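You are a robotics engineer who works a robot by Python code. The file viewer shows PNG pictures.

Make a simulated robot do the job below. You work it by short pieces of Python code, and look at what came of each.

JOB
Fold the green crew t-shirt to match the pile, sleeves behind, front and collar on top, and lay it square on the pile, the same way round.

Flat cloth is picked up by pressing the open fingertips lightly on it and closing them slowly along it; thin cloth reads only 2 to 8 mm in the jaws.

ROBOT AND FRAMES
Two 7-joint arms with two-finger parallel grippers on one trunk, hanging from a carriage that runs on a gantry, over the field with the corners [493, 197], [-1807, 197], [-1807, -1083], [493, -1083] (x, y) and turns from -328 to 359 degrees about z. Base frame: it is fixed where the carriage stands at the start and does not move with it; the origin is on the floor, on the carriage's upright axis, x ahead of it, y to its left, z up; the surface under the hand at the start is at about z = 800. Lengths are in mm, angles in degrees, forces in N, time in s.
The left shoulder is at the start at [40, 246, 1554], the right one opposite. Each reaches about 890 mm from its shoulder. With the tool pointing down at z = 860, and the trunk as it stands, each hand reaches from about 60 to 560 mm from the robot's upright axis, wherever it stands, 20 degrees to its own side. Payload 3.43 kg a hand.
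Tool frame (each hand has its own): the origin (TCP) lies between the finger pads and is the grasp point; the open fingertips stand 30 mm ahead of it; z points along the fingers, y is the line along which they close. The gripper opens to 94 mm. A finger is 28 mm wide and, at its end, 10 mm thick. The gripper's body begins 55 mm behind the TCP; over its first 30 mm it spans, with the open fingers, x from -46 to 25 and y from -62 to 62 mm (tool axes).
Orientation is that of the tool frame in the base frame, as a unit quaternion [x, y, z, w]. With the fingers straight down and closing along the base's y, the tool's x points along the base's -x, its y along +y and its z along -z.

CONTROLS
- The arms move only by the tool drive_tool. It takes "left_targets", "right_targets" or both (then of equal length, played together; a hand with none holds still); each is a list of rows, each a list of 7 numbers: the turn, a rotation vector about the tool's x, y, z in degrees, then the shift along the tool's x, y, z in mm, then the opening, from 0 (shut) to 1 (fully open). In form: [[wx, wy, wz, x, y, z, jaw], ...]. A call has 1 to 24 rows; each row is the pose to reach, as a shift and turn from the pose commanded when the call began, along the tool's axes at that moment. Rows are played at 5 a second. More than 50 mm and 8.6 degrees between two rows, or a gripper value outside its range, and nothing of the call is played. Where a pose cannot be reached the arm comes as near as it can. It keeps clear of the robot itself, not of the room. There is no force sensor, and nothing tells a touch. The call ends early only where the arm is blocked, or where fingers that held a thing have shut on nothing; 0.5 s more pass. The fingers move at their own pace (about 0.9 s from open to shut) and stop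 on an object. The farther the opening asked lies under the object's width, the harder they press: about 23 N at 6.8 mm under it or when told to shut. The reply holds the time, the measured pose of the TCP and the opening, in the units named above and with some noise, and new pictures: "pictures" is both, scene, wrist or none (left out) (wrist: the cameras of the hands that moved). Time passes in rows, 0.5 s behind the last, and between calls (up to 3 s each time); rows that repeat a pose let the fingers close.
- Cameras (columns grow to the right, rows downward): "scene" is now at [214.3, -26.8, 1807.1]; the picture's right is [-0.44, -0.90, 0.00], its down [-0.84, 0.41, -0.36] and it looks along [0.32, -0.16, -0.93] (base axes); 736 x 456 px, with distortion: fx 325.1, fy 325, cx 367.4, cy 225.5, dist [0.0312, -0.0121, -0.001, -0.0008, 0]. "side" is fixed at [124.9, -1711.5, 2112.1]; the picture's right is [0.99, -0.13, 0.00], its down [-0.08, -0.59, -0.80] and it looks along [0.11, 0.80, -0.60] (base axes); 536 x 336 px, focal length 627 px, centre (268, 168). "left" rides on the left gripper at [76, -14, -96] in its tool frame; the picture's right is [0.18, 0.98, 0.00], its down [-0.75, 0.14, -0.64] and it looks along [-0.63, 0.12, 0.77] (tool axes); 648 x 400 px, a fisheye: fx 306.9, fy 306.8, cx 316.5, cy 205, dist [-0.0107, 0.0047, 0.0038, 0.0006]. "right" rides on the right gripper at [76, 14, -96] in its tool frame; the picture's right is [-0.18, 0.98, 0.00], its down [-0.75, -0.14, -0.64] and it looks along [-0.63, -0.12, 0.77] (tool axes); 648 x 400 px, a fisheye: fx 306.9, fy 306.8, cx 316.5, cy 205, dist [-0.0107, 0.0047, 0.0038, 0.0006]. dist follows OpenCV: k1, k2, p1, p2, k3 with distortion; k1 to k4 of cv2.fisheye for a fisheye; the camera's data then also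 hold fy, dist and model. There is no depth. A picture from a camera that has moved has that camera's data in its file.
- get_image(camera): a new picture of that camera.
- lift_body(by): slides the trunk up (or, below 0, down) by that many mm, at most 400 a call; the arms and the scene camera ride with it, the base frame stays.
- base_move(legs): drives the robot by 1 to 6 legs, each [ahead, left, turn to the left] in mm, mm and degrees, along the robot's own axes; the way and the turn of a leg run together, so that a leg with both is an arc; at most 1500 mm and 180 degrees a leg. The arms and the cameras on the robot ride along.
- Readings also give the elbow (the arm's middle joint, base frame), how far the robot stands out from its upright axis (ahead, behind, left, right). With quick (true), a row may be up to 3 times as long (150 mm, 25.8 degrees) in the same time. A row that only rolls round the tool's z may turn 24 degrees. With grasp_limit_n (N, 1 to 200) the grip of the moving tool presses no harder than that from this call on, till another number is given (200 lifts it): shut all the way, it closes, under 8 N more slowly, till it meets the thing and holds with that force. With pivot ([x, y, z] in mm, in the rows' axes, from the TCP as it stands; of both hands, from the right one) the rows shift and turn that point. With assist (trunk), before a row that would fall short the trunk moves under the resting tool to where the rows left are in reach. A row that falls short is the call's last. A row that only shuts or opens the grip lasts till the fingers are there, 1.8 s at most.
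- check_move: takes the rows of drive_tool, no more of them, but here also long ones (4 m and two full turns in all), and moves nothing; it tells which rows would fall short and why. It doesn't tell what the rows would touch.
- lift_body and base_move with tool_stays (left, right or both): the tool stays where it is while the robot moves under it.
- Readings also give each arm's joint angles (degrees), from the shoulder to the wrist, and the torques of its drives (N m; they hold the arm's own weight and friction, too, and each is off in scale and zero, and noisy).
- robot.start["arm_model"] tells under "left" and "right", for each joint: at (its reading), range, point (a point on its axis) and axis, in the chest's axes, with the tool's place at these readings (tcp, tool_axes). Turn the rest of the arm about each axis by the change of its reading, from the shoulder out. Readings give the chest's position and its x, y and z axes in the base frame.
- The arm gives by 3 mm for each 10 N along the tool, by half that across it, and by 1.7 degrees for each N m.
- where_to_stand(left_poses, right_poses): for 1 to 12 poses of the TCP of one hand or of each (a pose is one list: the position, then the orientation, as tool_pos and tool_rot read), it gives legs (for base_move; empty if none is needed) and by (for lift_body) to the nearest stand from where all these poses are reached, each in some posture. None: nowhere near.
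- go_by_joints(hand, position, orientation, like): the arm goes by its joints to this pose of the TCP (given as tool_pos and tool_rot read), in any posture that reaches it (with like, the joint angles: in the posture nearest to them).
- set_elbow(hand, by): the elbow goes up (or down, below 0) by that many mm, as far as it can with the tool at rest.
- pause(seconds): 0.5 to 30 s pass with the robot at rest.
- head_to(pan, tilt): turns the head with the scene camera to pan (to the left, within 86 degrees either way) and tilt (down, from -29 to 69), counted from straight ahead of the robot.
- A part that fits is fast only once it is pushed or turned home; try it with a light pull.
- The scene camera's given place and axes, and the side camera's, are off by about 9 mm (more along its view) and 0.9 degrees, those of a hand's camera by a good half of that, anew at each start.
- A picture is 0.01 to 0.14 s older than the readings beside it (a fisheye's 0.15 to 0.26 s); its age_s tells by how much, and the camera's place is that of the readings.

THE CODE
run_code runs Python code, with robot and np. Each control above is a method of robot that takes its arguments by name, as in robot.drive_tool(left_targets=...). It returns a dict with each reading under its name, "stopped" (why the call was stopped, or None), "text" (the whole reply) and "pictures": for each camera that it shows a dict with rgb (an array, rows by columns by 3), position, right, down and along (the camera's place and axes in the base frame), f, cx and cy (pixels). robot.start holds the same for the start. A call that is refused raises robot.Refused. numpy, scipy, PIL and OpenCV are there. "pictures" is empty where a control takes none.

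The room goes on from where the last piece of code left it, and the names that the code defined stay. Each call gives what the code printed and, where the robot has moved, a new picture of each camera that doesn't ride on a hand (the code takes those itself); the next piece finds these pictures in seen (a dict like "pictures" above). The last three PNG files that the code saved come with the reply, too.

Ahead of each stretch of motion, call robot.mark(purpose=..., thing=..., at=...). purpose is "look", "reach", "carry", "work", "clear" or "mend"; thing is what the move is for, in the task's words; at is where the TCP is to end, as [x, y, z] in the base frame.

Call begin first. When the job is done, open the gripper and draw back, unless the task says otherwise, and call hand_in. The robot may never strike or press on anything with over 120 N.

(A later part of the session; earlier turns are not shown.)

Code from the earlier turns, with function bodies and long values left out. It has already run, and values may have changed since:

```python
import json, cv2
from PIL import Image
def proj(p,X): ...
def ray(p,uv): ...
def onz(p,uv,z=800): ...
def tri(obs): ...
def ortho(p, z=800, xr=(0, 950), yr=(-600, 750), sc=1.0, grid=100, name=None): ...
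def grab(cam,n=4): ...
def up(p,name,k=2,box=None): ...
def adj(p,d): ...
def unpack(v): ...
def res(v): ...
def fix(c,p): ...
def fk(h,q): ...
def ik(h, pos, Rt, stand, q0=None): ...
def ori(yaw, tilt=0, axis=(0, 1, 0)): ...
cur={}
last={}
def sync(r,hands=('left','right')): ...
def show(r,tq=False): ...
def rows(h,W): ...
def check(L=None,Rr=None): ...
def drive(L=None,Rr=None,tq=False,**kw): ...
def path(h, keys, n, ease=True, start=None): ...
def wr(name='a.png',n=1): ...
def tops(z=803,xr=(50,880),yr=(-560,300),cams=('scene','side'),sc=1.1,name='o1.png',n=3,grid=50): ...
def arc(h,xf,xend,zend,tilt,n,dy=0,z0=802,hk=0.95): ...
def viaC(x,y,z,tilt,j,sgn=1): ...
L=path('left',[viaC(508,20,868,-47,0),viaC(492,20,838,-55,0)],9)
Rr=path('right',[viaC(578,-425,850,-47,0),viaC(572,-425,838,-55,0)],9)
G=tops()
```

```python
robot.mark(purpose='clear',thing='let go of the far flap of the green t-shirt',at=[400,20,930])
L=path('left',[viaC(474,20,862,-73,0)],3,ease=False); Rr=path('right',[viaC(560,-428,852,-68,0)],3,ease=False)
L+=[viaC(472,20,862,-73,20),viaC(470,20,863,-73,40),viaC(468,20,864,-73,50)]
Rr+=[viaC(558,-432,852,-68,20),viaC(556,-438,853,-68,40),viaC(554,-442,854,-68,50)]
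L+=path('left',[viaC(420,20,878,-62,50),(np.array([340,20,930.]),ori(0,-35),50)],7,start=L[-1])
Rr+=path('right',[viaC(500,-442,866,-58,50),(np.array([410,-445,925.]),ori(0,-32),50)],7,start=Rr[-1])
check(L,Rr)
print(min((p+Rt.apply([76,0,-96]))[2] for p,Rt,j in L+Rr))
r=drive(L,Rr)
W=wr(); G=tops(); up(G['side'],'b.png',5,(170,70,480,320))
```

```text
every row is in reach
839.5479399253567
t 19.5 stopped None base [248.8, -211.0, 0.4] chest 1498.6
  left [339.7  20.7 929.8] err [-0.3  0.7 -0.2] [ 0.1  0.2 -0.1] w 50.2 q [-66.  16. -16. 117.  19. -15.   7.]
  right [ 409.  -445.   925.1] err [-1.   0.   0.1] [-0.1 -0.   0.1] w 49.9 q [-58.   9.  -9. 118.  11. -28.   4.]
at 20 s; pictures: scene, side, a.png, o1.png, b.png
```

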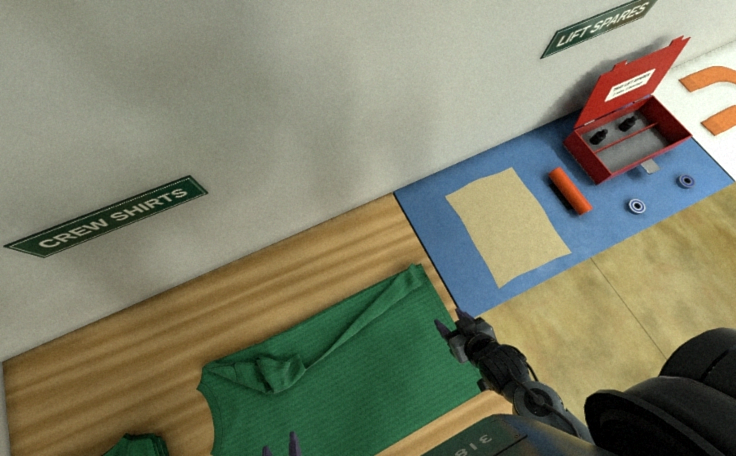

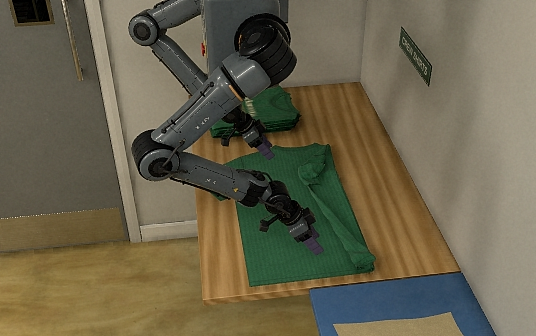

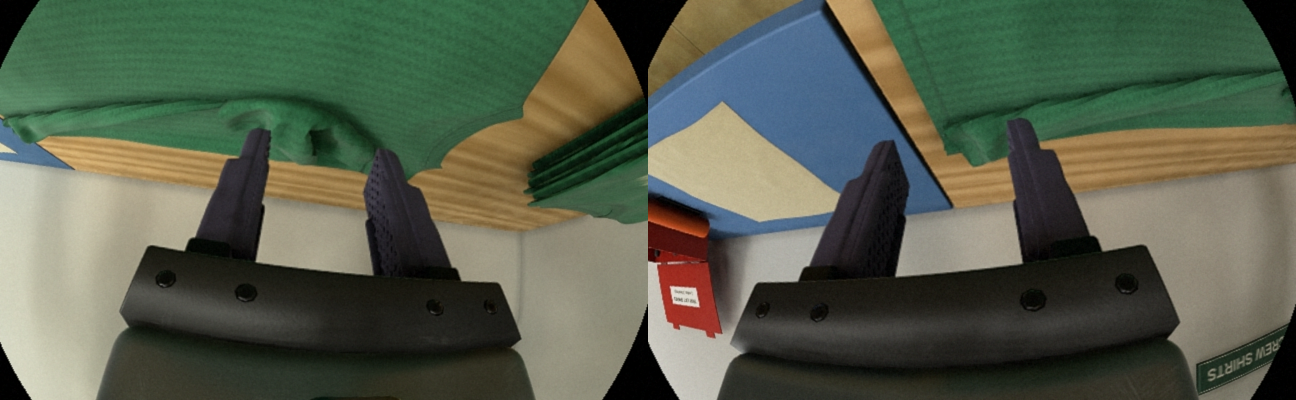

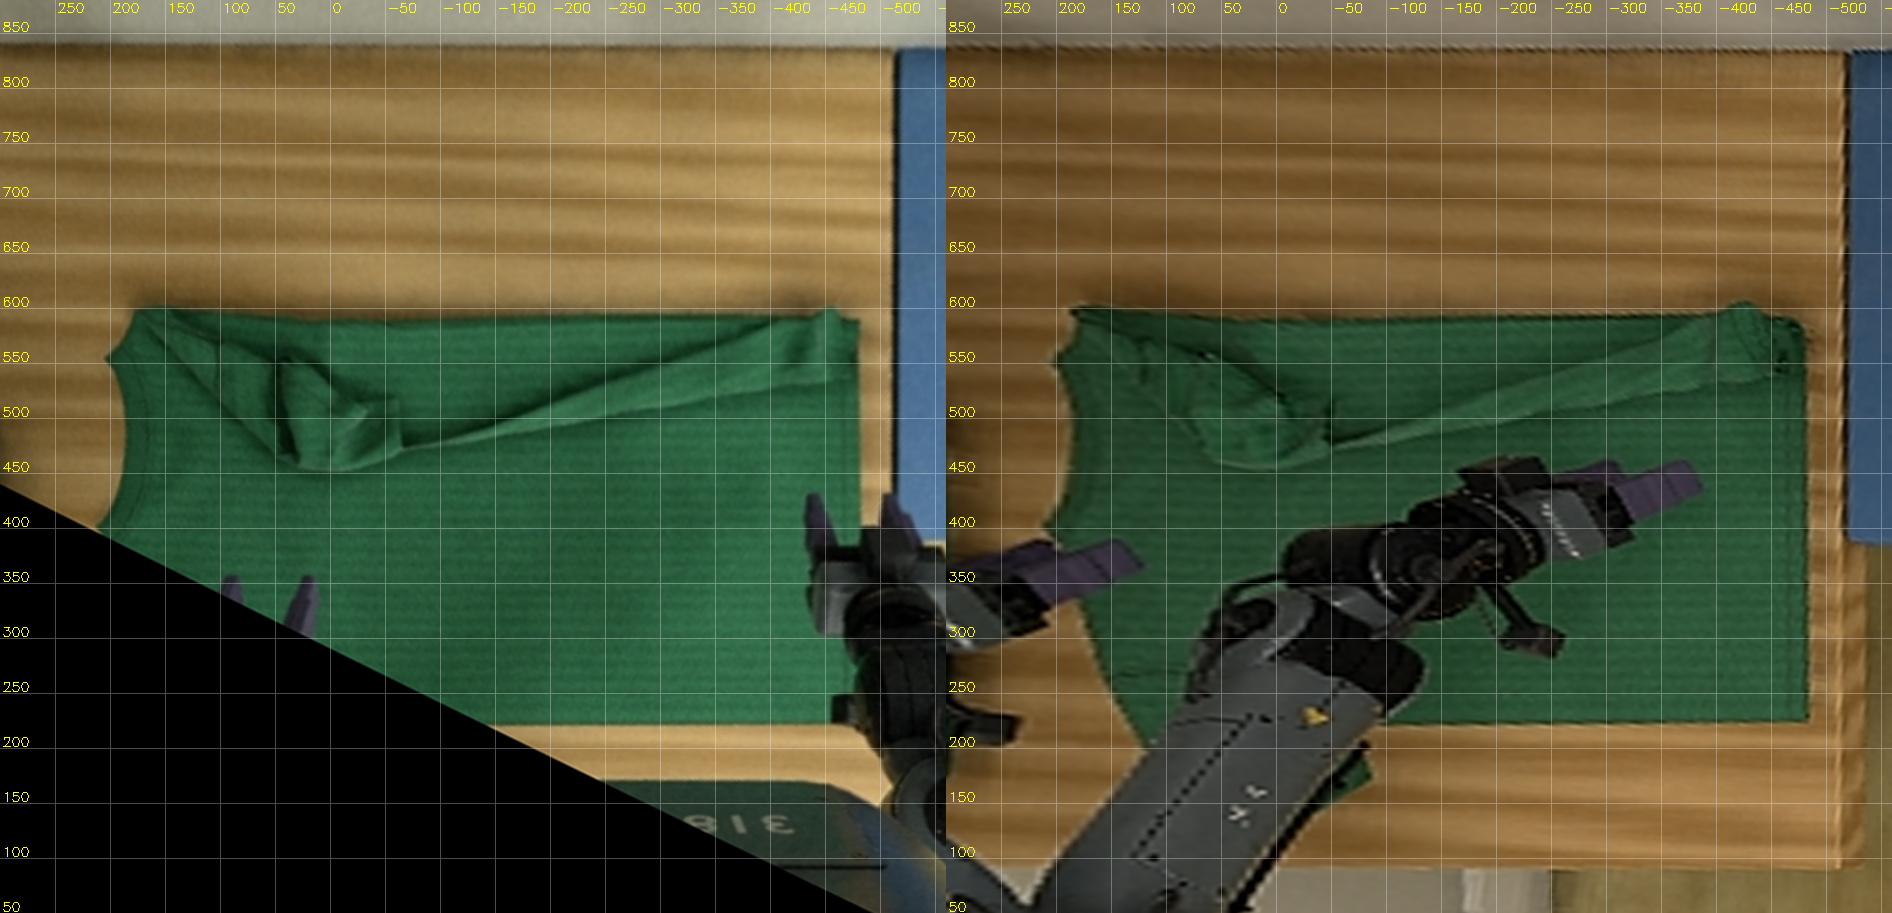

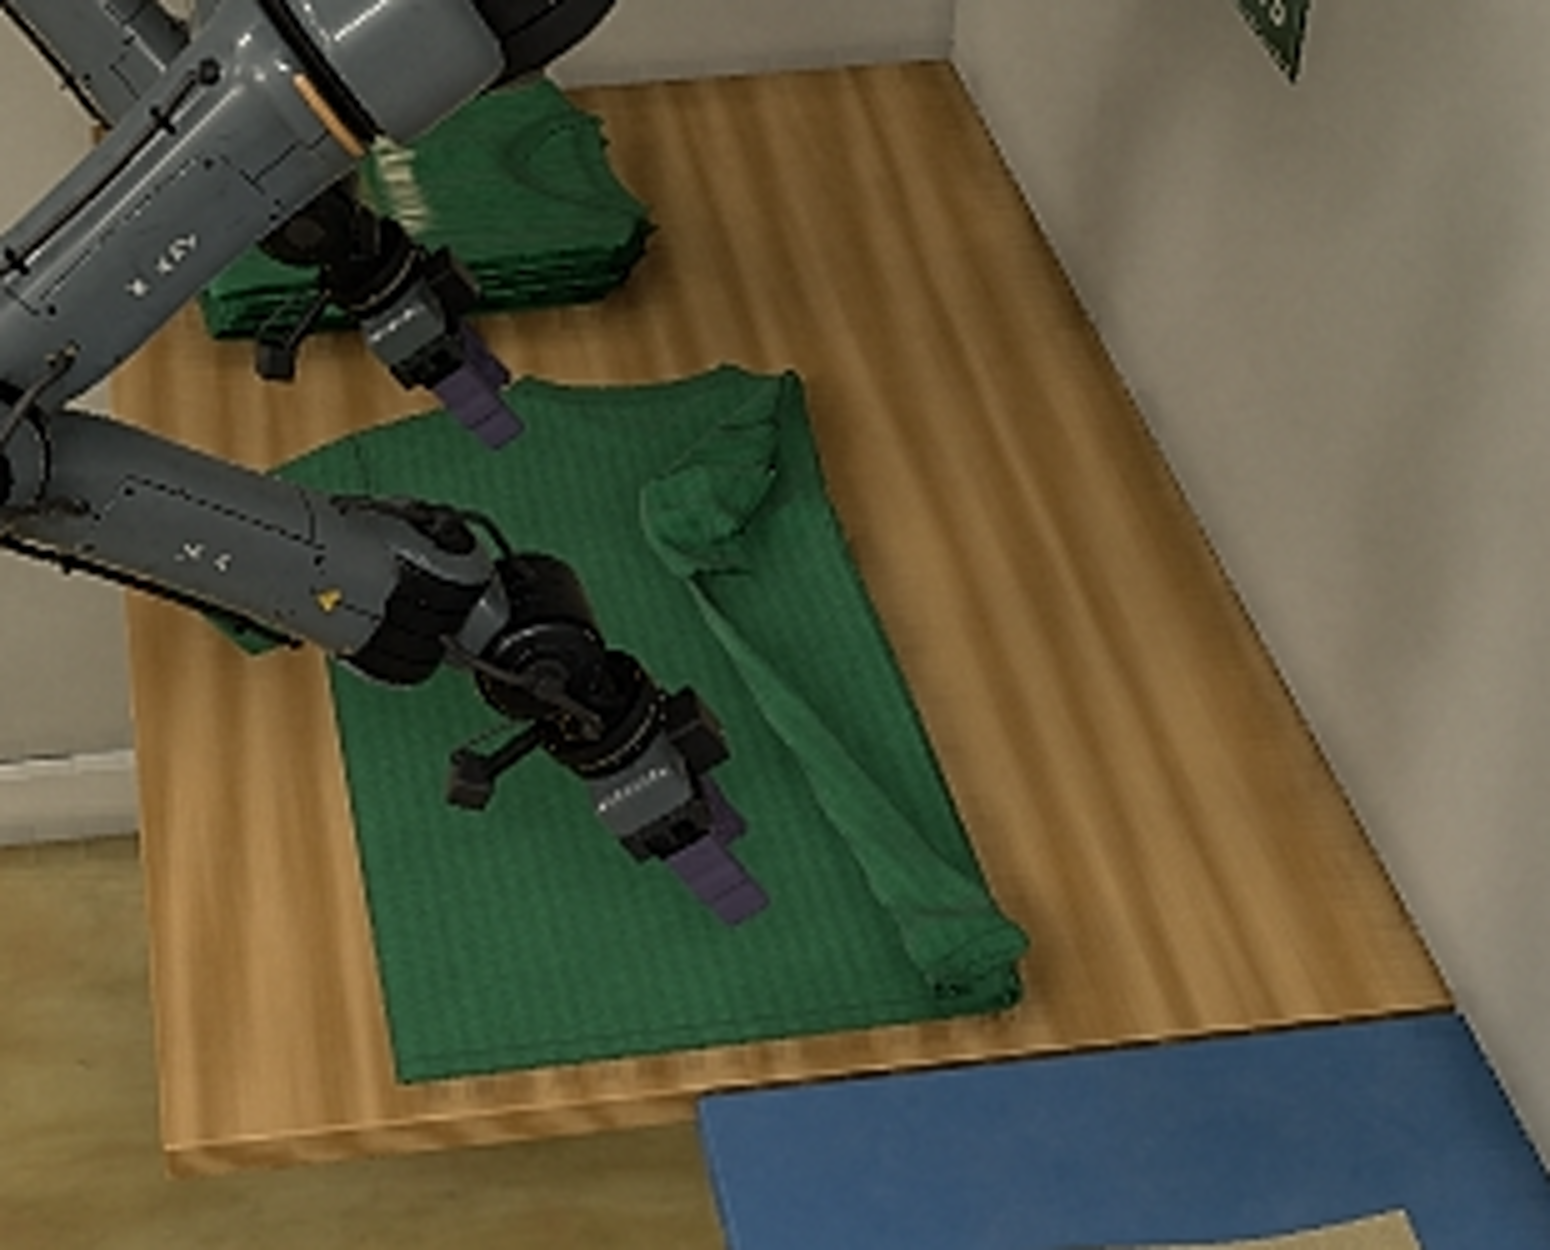

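```python
W={c:grab(c,4) for c in ['left','right','scene','side']}
a=cv2.resize(W['left']['rgb'][60:200,190:430],None,fx=4,fy=4,interpolation=cv2.INTER_CUBIC)
b=cv2.resize(W['right']['rgb'][60:200,260:500],None,fx=4,fy=4,interpolation=cv2.INTER_CUBIC)
def br(im,g=1.5): return np.clip(im.astype(float)*g,0,255).astype(np.uint8)
Image.fromarray(br(np.hstack([a,b]))).save('a.png')
Image.fromarray(br(ortho(fix('scene',W['scene']),z=815,xr=(420,640),yr=(-510,230),sc=2.5,grid=50))).save('o1.png')
Image.fromarray(br(ortho(fix('side',W['side']),z=815,xr=(420,640),yr=(-510,230),sc=2.5,grid=50))).save('o2.png')
```

```text
at 20 s; pictures: a.png, o1.png, o2.png
```

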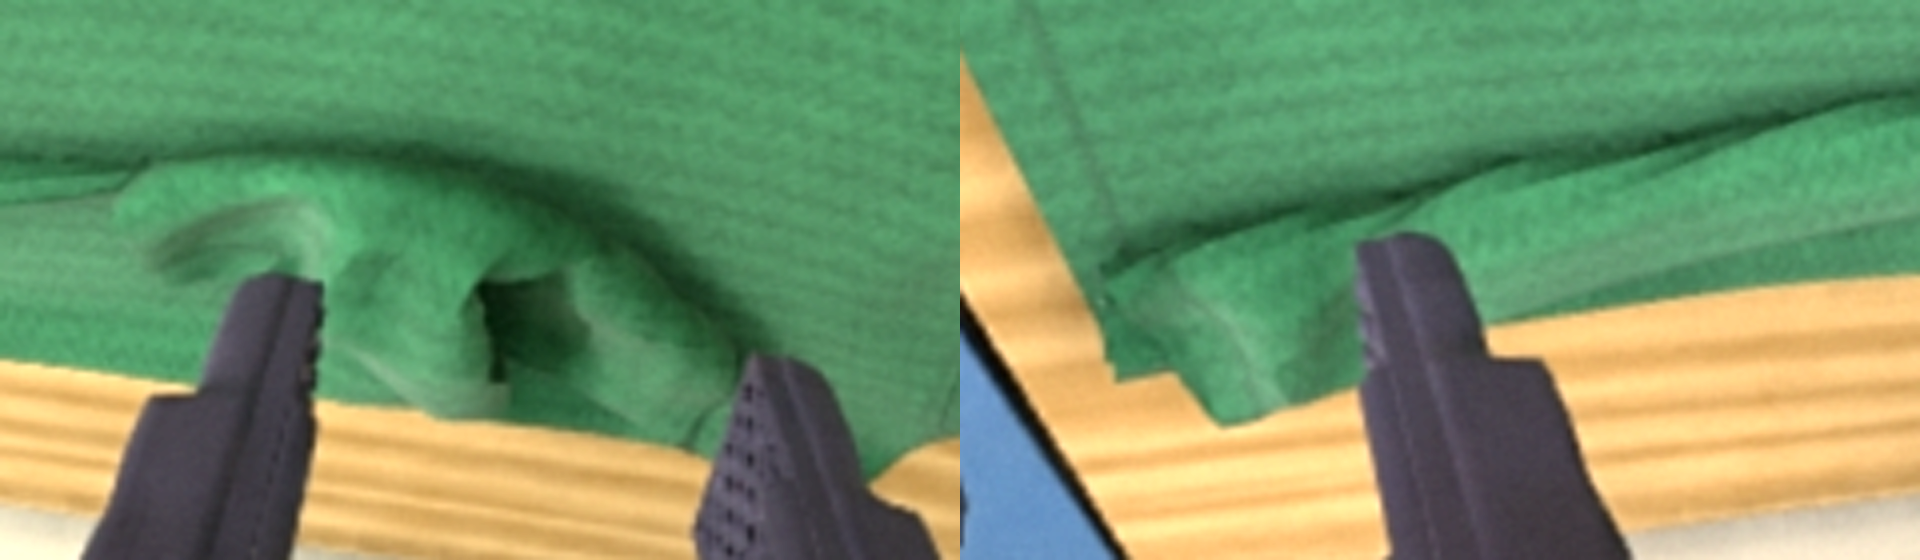

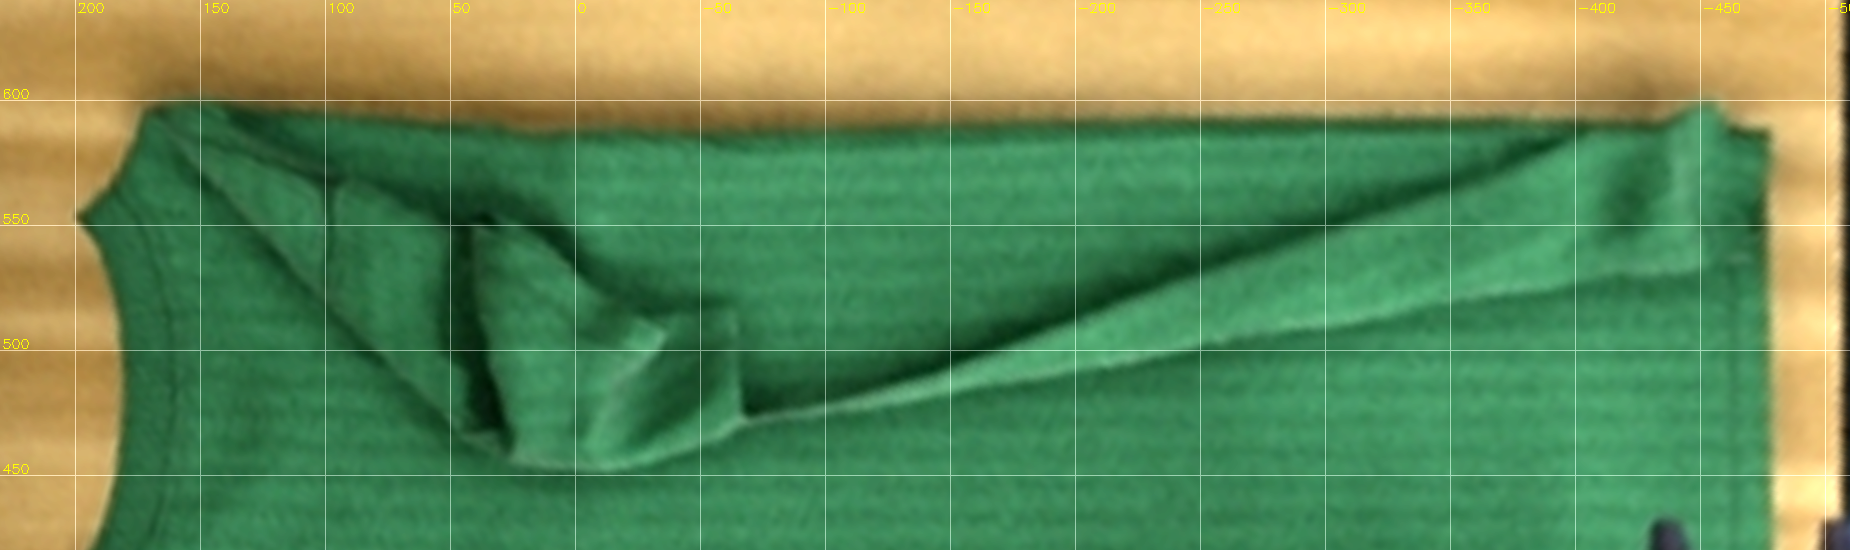

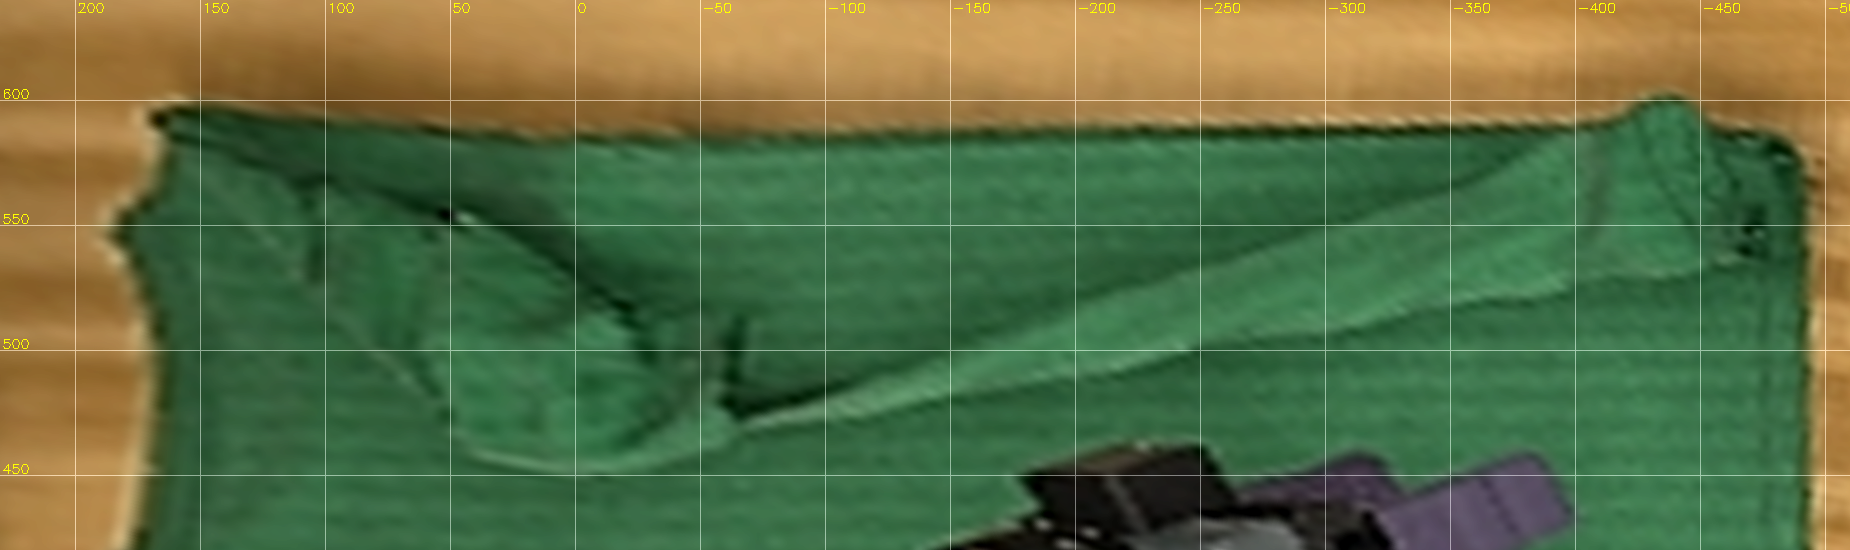

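```python
YAW={'left':-90,'right':90}
def viaQ(h,x,y,z,tilt,j,side=1,jref=None):
    # Q: inner tip edge of the finger on the base +x side (side=1) or -x side (side=-1); side=0: middle between the tips
    Rt=ori(YAW[h],tilt); sy=1 if h=='left' else -1
    return (np.array([x,y,z],float)-Rt.apply([0,sy*side*(j if jref is None else jref)/2,30.]),Rt,j)
L=path('left',[(np.array([500,27,925.]),ori(-50,10),45),viaQ('left',582,32,838,42,40)],18)
Rr=path('right',[(np.array([550,-445,915.]),ori(50,10),45),viaQ('right',628,-447,832,42,40)],18)
check(L,Rr)
st=(248.8,-211,0.4,1499)
for h,Wp in(('left',L),('right',Rr)):
    q=np.array(last[h+'_joint angles'])
    for w in Wp[::3]+[Wp[-1]]:
        q,e,P=ik(h,w[0],w[1],st,q); print(h,w[0],round(e,1),q.round(),P[5].round())
```

```text
every row is in reach
left [351.9  20.5 930. ] 0.0 [-63.  23. -20. 118.  22. -21.   9.] [ 250.   24. 1091.]
left [396.7  22.3 929.5] 0.0 [-55.  24. -14. 122.   5. -43.   7.] [ 329.   37. 1106.]
left [449.4  24.6 927.9] 0.0 [-41. -10.   9. 119. -14. -72. -33.] [ 430.   40. 1116.]
left [500.5  27.  925. ] 0.0 [-24.  -0.  -0. 109.  -5. -95. -45.] [ 534.   27. 1112.]
left [543.   29.3 910.1] 0.0 [  -9.   -3.    3.   91.   -3. -107.  -68.] [ 621.   39. 1083.]
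left [573.6  31.1 886.7] 0.0 [   5.   -1.    2.   70.   -3. -111.  -81.] [ 686.   37. 1040.]
left [587.2  32.  873.7] 0.0 [  12.   -0.    0.   57.   -2. -111.  -88.] [ 714.   32. 1015.]
right [ 420.3 -445.   924.9] 0.0 [-57.   5.  -5. 119.   5. -33.   1.] [ 327. -449. 1090.]
right [ 459.4 -445.   923.8] 0.0 [-46.  12.  -5. 119.  -8. -52.   4.] [ 399. -459. 1103.]
right [ 505.9 -445.   920.4] 0.0 [-31.  -8.   7. 113. -10. -77. -33.] [ 492. -459. 1109.]
right [ 551.9 -445.   914.7] 0.0 [-15.  -1.   0. 100.  -4. -96. -46.] [ 587. -446. 1101.]
right [ 591.1 -445.6  899.7] 0.0 [  -0.   -3.    4.   81.   -3. -106.  -67.] [ 671. -455. 1072.]
right [ 620.1 -446.5  879.1] 0.0 [  14.   -1.    3.   58.   -3. -108.  -81.] [ 733. -452. 1032.]
right [ 633.2 -447.   867.7] 0.0 [  23.   -1.    1.   40.   -2. -105.  -88.] [ 760. -447. 1009.]
at 20 s; pictures: scene, side
```

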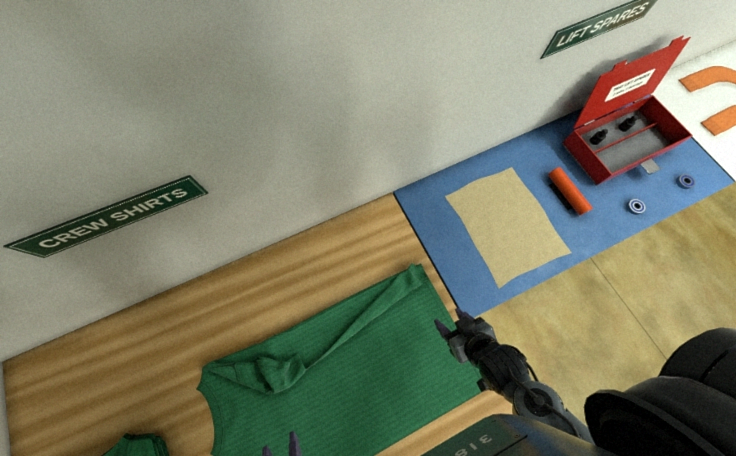

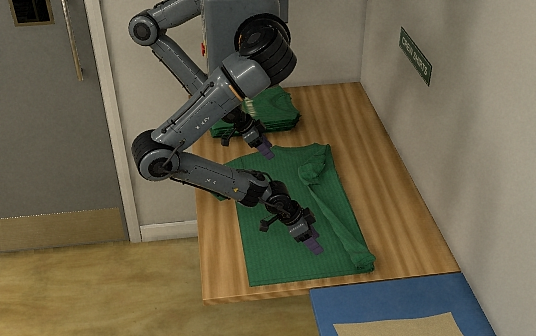

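```python
robot.mark(purpose='mend',thing='curled sleeve end and hem corner of the green t-shirt',at=[587,32,874])
L=path('left',[(np.array([500,27,925.]),ori(-50,8),45),viaQ('left',582,32,838,40,40)],17)
Rr=path('right',[(np.array([550,-445,915.]),ori(50,8),45),viaQ('right',626,-447,832,40,40)],17)
r=drive(L,Rr); print(r['stands out'])
Wp=W; W={c:grab(c,3) for c in ['left','right','scene','side']}
up(W['left'],'a.png',2); up(W['right'],'b.png',2)
```

```text
t 24.6 stopped None base [248.8, -211.0, 0.4] chest 1498.9
  left [585.4  32.4 873.7] err [-0.6  0.4 -0.1] [-0.   0.1  0.1] w 41.0 q [  13.   -3.   13.   55.  -36. -111.  -62.]
  right [ 629.3 -447.5  866.9] err [-0.7 -0.5 -0.9] [-0.2  0.2  0.1] w 41.0 q [  29.    2.    9.   29.  -47. -101.  -48.]
[570.0, 90.0, 350.0, 350.0]
at 25 s; pictures: scene, side, a.png, b.png
```

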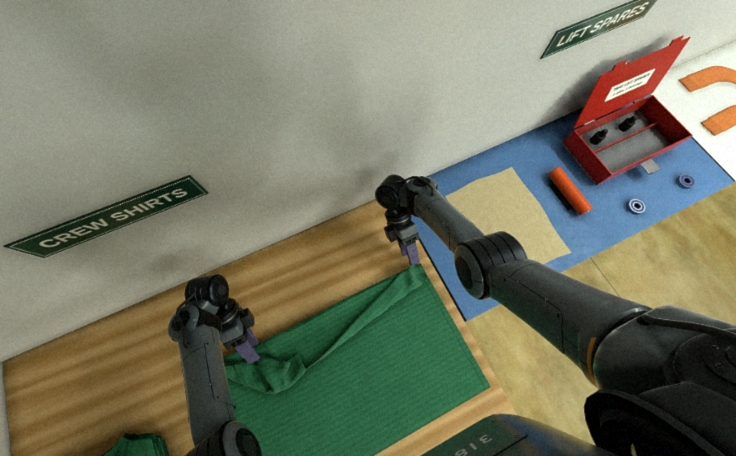

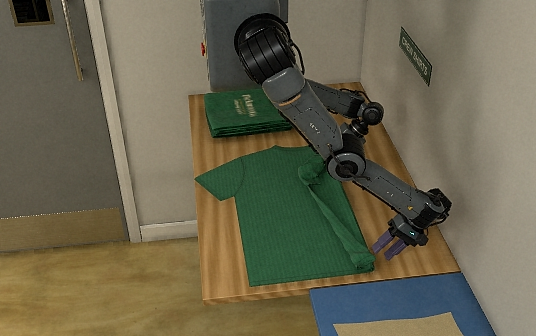

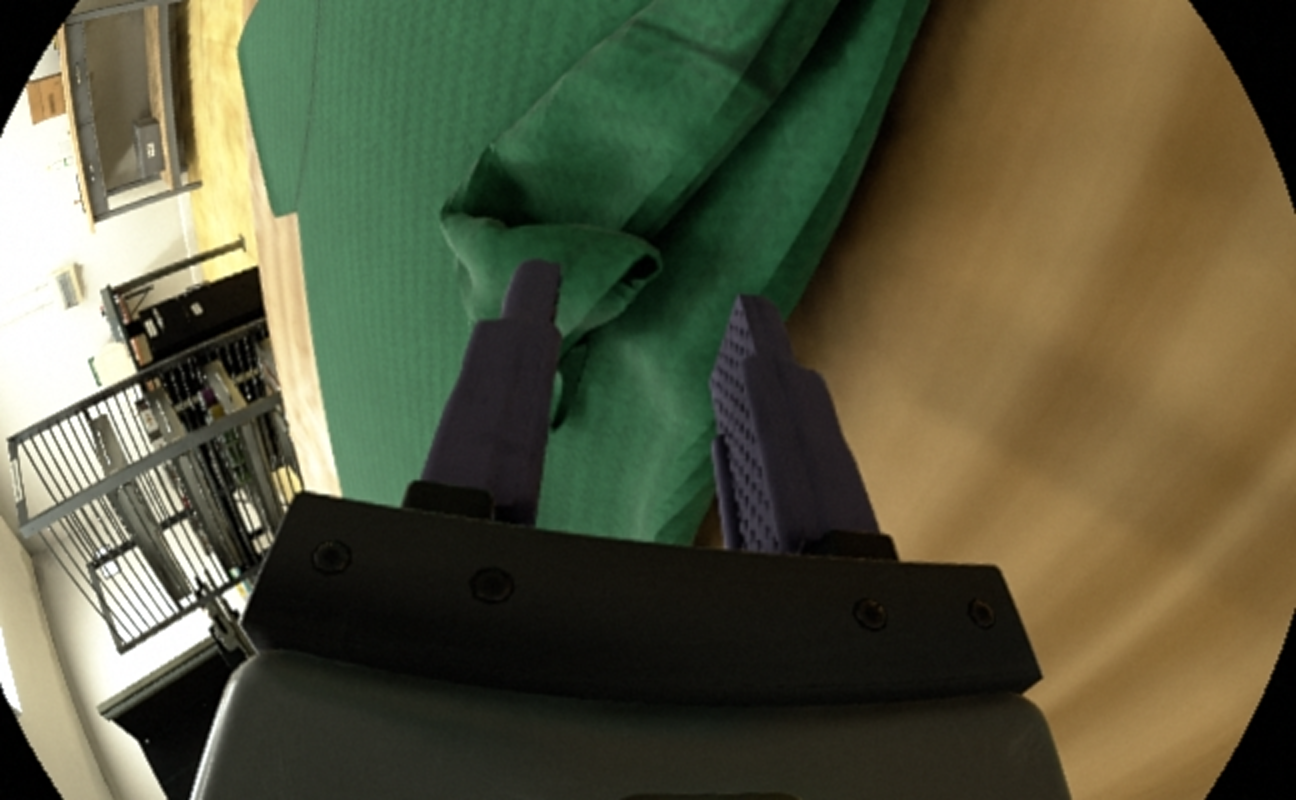

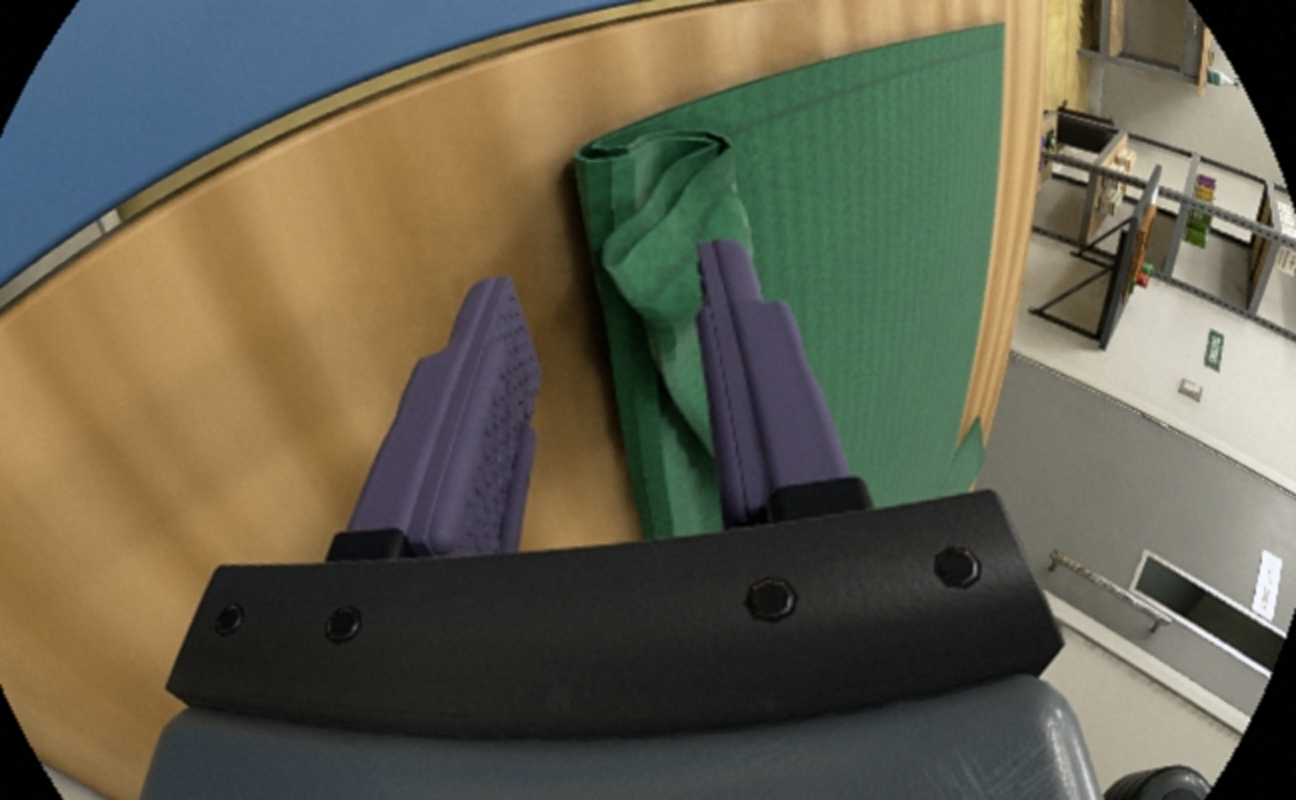

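```python
Sp=fix('scene',Wp['scene']); Dp=fix('side',Wp['side'])
print(tri([(fix('left',W['left']),np.array([328,127.])),(fix('left',Wp['left']),np.array([315.5,163.])),(Sp,proj(Sp,[550,39,815]))]))
print(tri([(fix('left',W['left']),np.array([328,127.])),(Sp,proj(Sp,[550,39,815]))]))
print(tri([(fix('left',W['left']),np.array([330,137.])),(Sp,proj(Sp,[551,33,815]))]))
print(tri([(fix('right',W['right']),np.array([301.5,127.5])),(fix('right',Wp['right']),np.array([326,166.])),(Sp,proj(Sp,[598,-456,815]))]))
print(tri([(fix('right',W['right']),np.array([301.5,127.5])),(Sp,proj(Sp,[598,-456,815]))]))
for z in(805,810,815,820,825): print(z,onz(fix('left',W['left']),[[328,127],[330,137],[390,125],[405,135]],z).round().tolist(),onz(fix('right',W['right']),[[301.5,127.5],[287,80],[300,170],[322,160]],z).round().tolist())
up(W['left'],'a.png',6,(200,50,440,230)); up(W['right'],'b.png',6,(220,40,440,240))
```

```text
(array([548.1,  36.5, 823.9]), [array([1.5, 0.2]), array([-0.2,  0.5]), array([0.1, 0.4])])
(array([548.5,  36.5, 825.2]), [array([0.6, 1. ]), array([-0.1,  0.3])])
(array([549.9,  30.7, 823.7]), [array([0.2, 0.3]), array([-0. ,  0.1])])
(array([ 597.7, -453.9,  825.4]), [array([ 2. , -0.3]), array([ 0.1, -0.9]), array([-0.1, -0.5])])
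(array([ 597.2, -453.6,  823.2]), [array([ 0.5, -1.1]), array([-0.2, -0.1])])
805 [[535.0, 26.0, 805.0], [538.0, 20.0, 805.0], [575.0, 46.0, 805.0], [586.0, 45.0, 805.0]] [[586.0, -443.0, 805.0], [588.0, -475.0, 805.0], [595.0, -416.0, 805.0], [576.0, -414.0, 805.0]]
810 [[538.0, 29.0, 810.0], [541.0, 23.0, 810.0], [577.0, 48.0, 810.0], [587.0, 47.0, 810.0]] [[589.0, -446.0, 810.0], [592.0, -477.0, 810.0], [598.0, -420.0, 810.0], [580.0, -418.0, 810.0]]
815 [[541.0, 31.0, 815.0], [544.0, 26.0, 815.0], [579.0, 51.0, 815.0], [589.0, 49.0, 815.0]] [[593.0, -449.0, 815.0], [595.0, -479.0, 815.0], [600.0, -423.0, 815.0], [583.0, -421.0, 815.0]]
820 [[544.0, 34.0, 820.0], [547.0, 29.0, 820.0], [581.0, 53.0, 820.0], [591.0, 51.0, 820.0]] [[596.0, -451.0, 820.0], [598.0, -480.0, 820.0], [603.0, -427.0, 820.0], [587.0, -425.0, 820.0]]
825 [[548.0, 37.0, 825.0], [551.0, 32.0, 825.0], [583.0, 55.0, 825.0], [592.0, 54.0, 825.0]] [[599.0, -454.0, 825.0], [601.0, -482.0, 825.0], [606.0, -431.0, 825.0], [590.0, -429.0, 825.0]]
at 25 s; pictures: a.png, b.png
```

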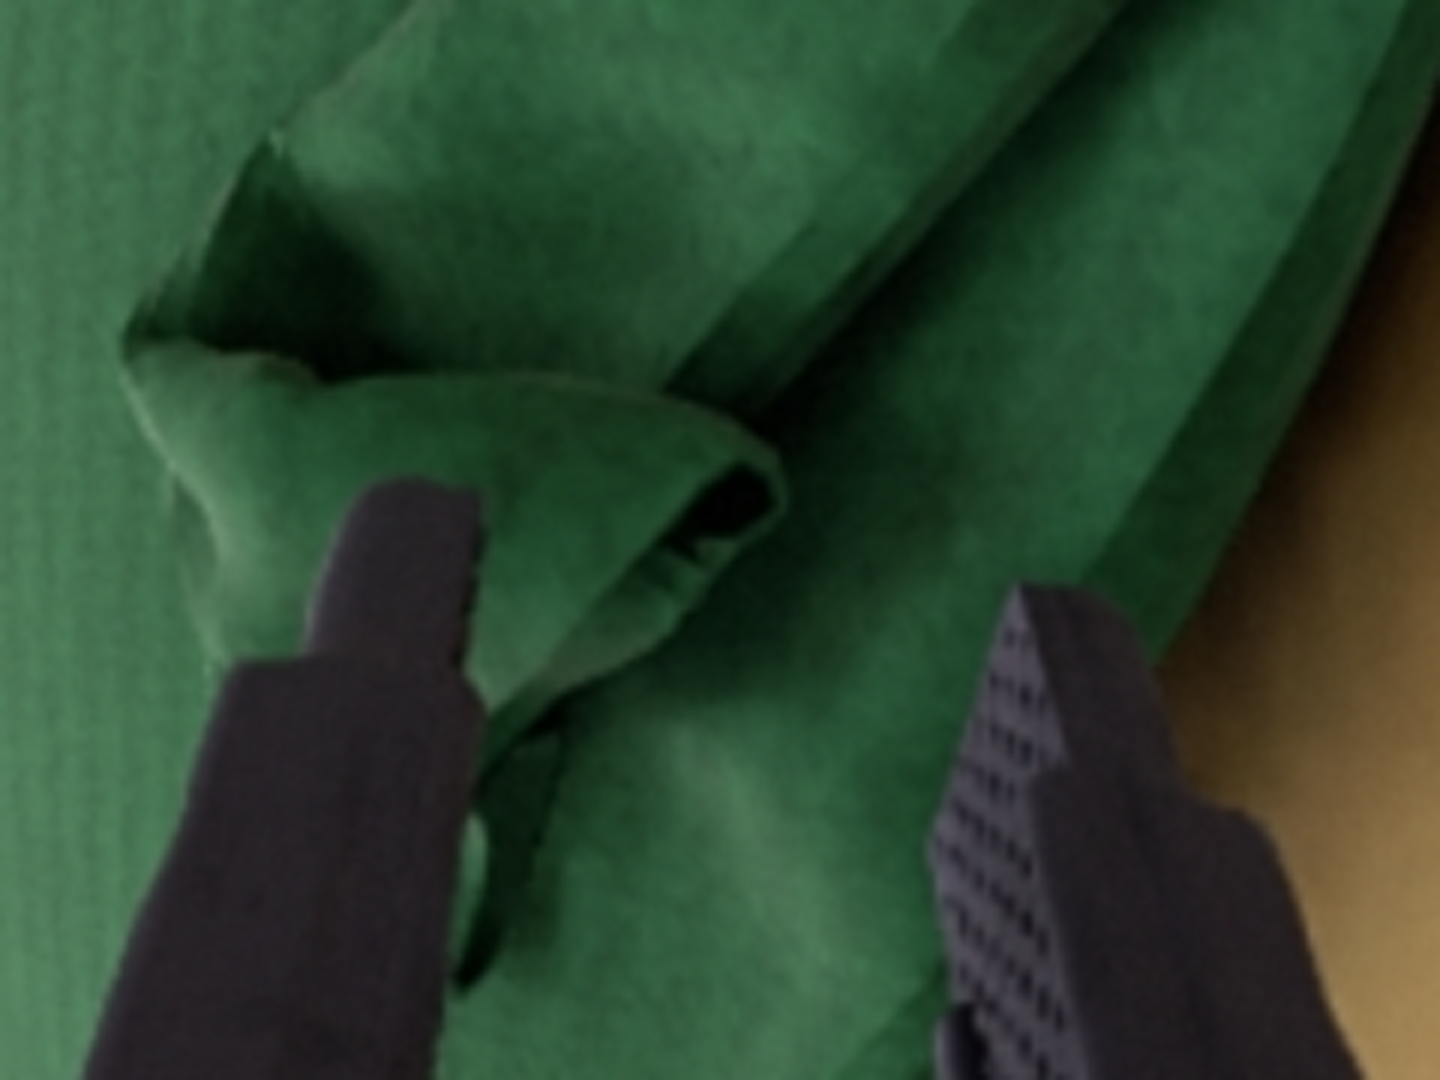

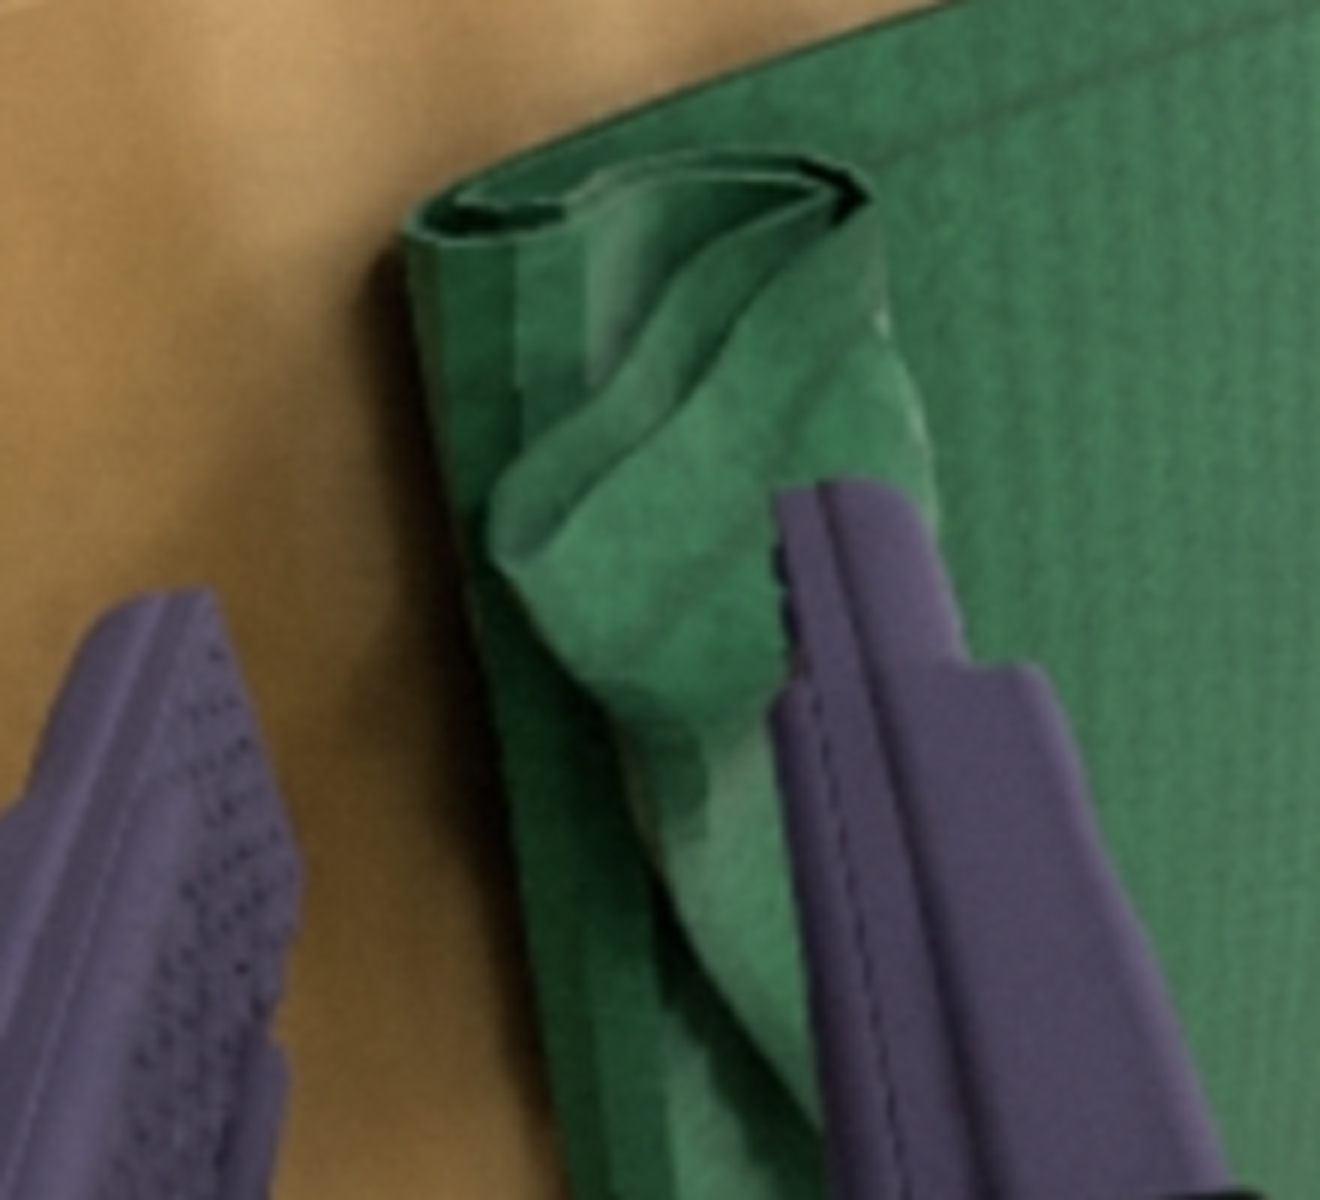

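```python
L=path('left',[viaQ('left',562,28,817,40,46),viaQ('left',548,28,814,40,46),viaQ('left',528,28,816,40,46)],7)
Rr=path('right',[viaQ('right',608,-445,819,40,40),viaQ('right',596,-445,818,40,40),viaQ('right',578,-445,819,40,40)],7)
r=drive(L,Rr)
W={c:grab(c,3) for c in ['left','right']}
up(W['left'],'a.png',4,(180,20,480,260)); up(W['right'],'b.png',4,(180,20,480,260))
```

```text
t 26.5 stopped None base [248.8, -211.0, 0.4] chest 1498.9
  left [529.9  27.9 853.7] err [ 0.2 -0.1 -0.1] [-0.1  0.   0.1] w 46.1 q [   5.   -4.   13.   62.  -38. -110.  -60.]
  right [ 581.9 -444.9  854.3] err [-0.1  0.1 -0.5] [-0.1 -0.1 -0. ] w 41.0 q [  19.   -0.   15.   40.  -56. -105.  -42.]
at 27 s; pictures: scene, side, a.png, b.png
```

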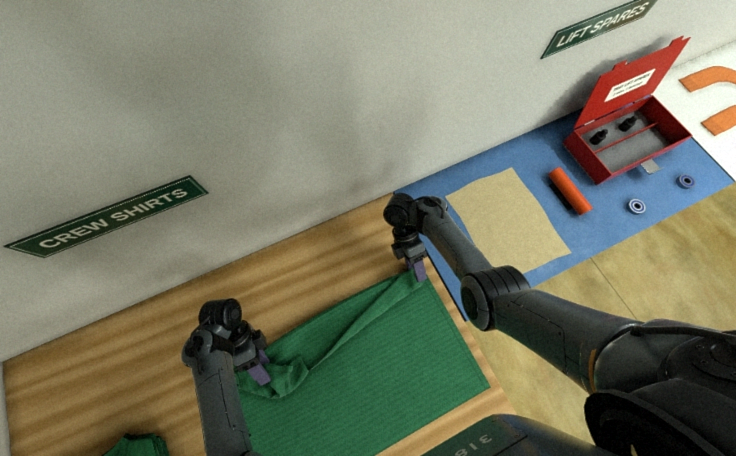

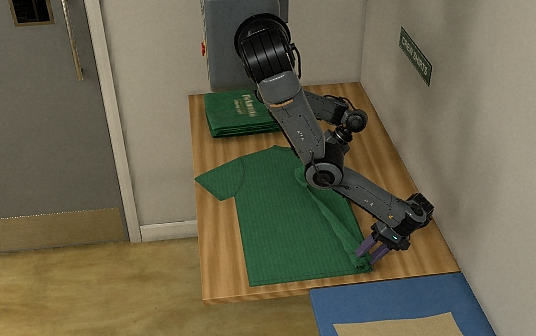

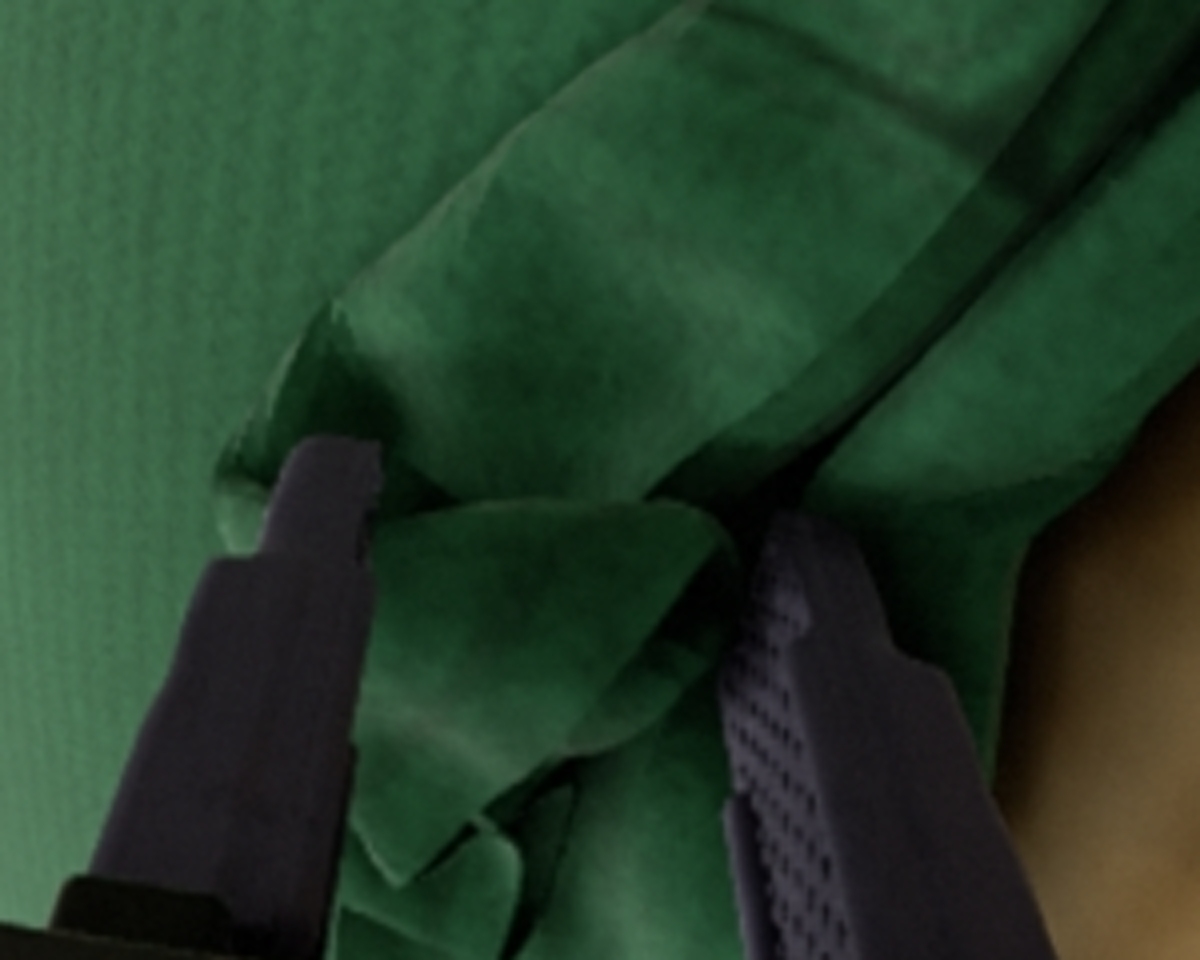

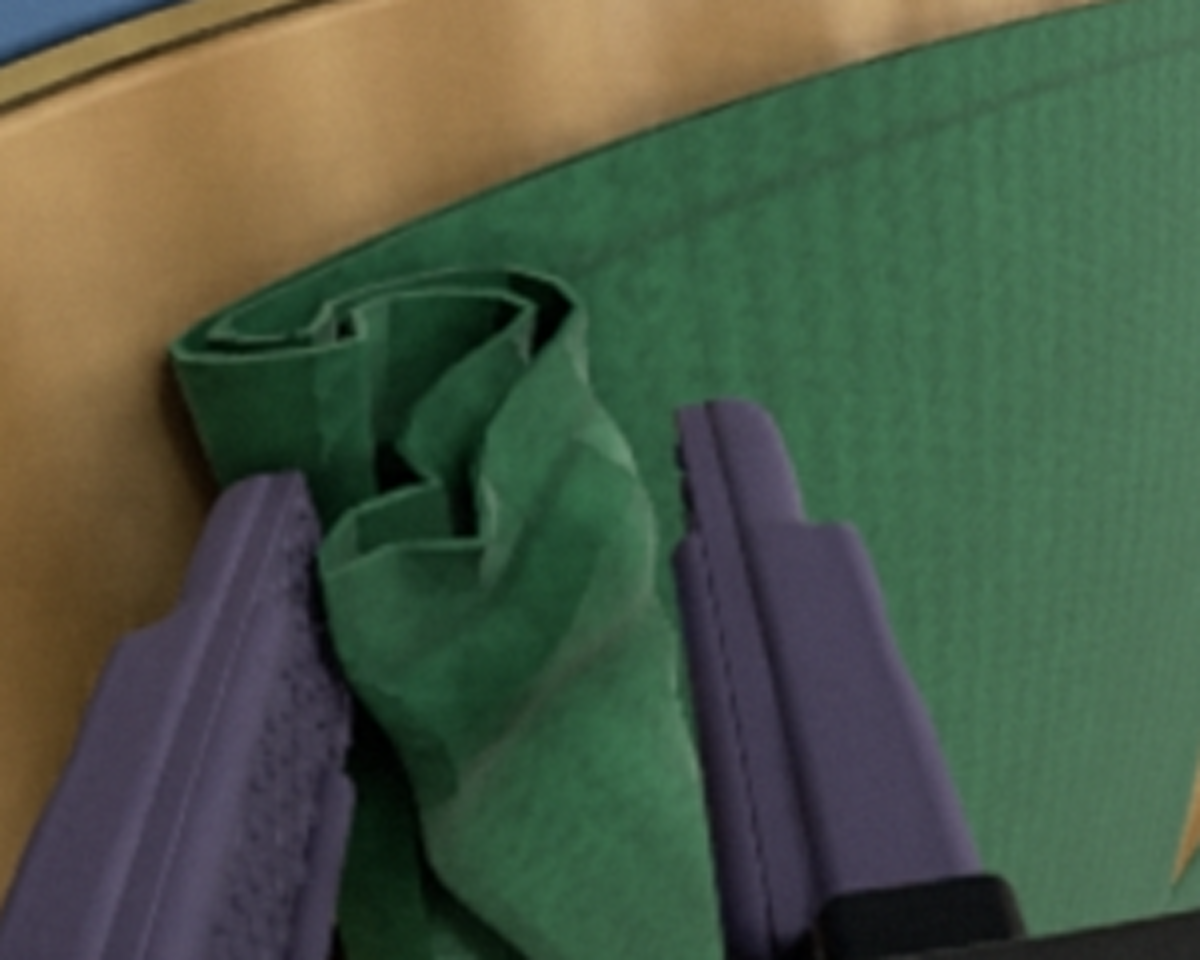

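```python
L=path('left',[viaQ('left',529,28,816,10,42)],4,ease=False)
Rr=path('right',[viaQ('right',579,-445,818,10,34)],4,ease=False)
L+=[viaQ('left',529-d,28,816,10,j,jref=max(j,6)) for j,d in zip([34,26,18,10,0,0],[1,2,3,4,5,5])]
Rr+=[viaQ('right',579-d,-445,818,10,j,jref=max(j,6)) for j,d in zip([28,22,16,10,0,0],[1,2,3,4,5,5])]
r=drive(L,Rr)
W={c:grab(c,3) for c in ['left','right']}
up(W['left'],'a.png',4,(180,20,480,260)); up(W['right'],'b.png',4,(180,20,480,260))
```

```text
t 29.0 stopped None base [248.8, -211.0, 0.4] chest 1498.9
  left [525.9  28.2 845.6] err [-0.4  0.2 -0.5] [ 0.1 -0.1 -0.3] w 3.8 q [-13.   6.   1.  87. -40. -82. -51.]
  right [ 575.7 -444.8  847.7] err [-0.6  0.2 -0.4] [0.  0.2 0.1] w 3.5 q [ -2.   9.  -3.  76. -59. -79. -30.]
at 29 s; pictures: scene, side, a.png, b.png
```

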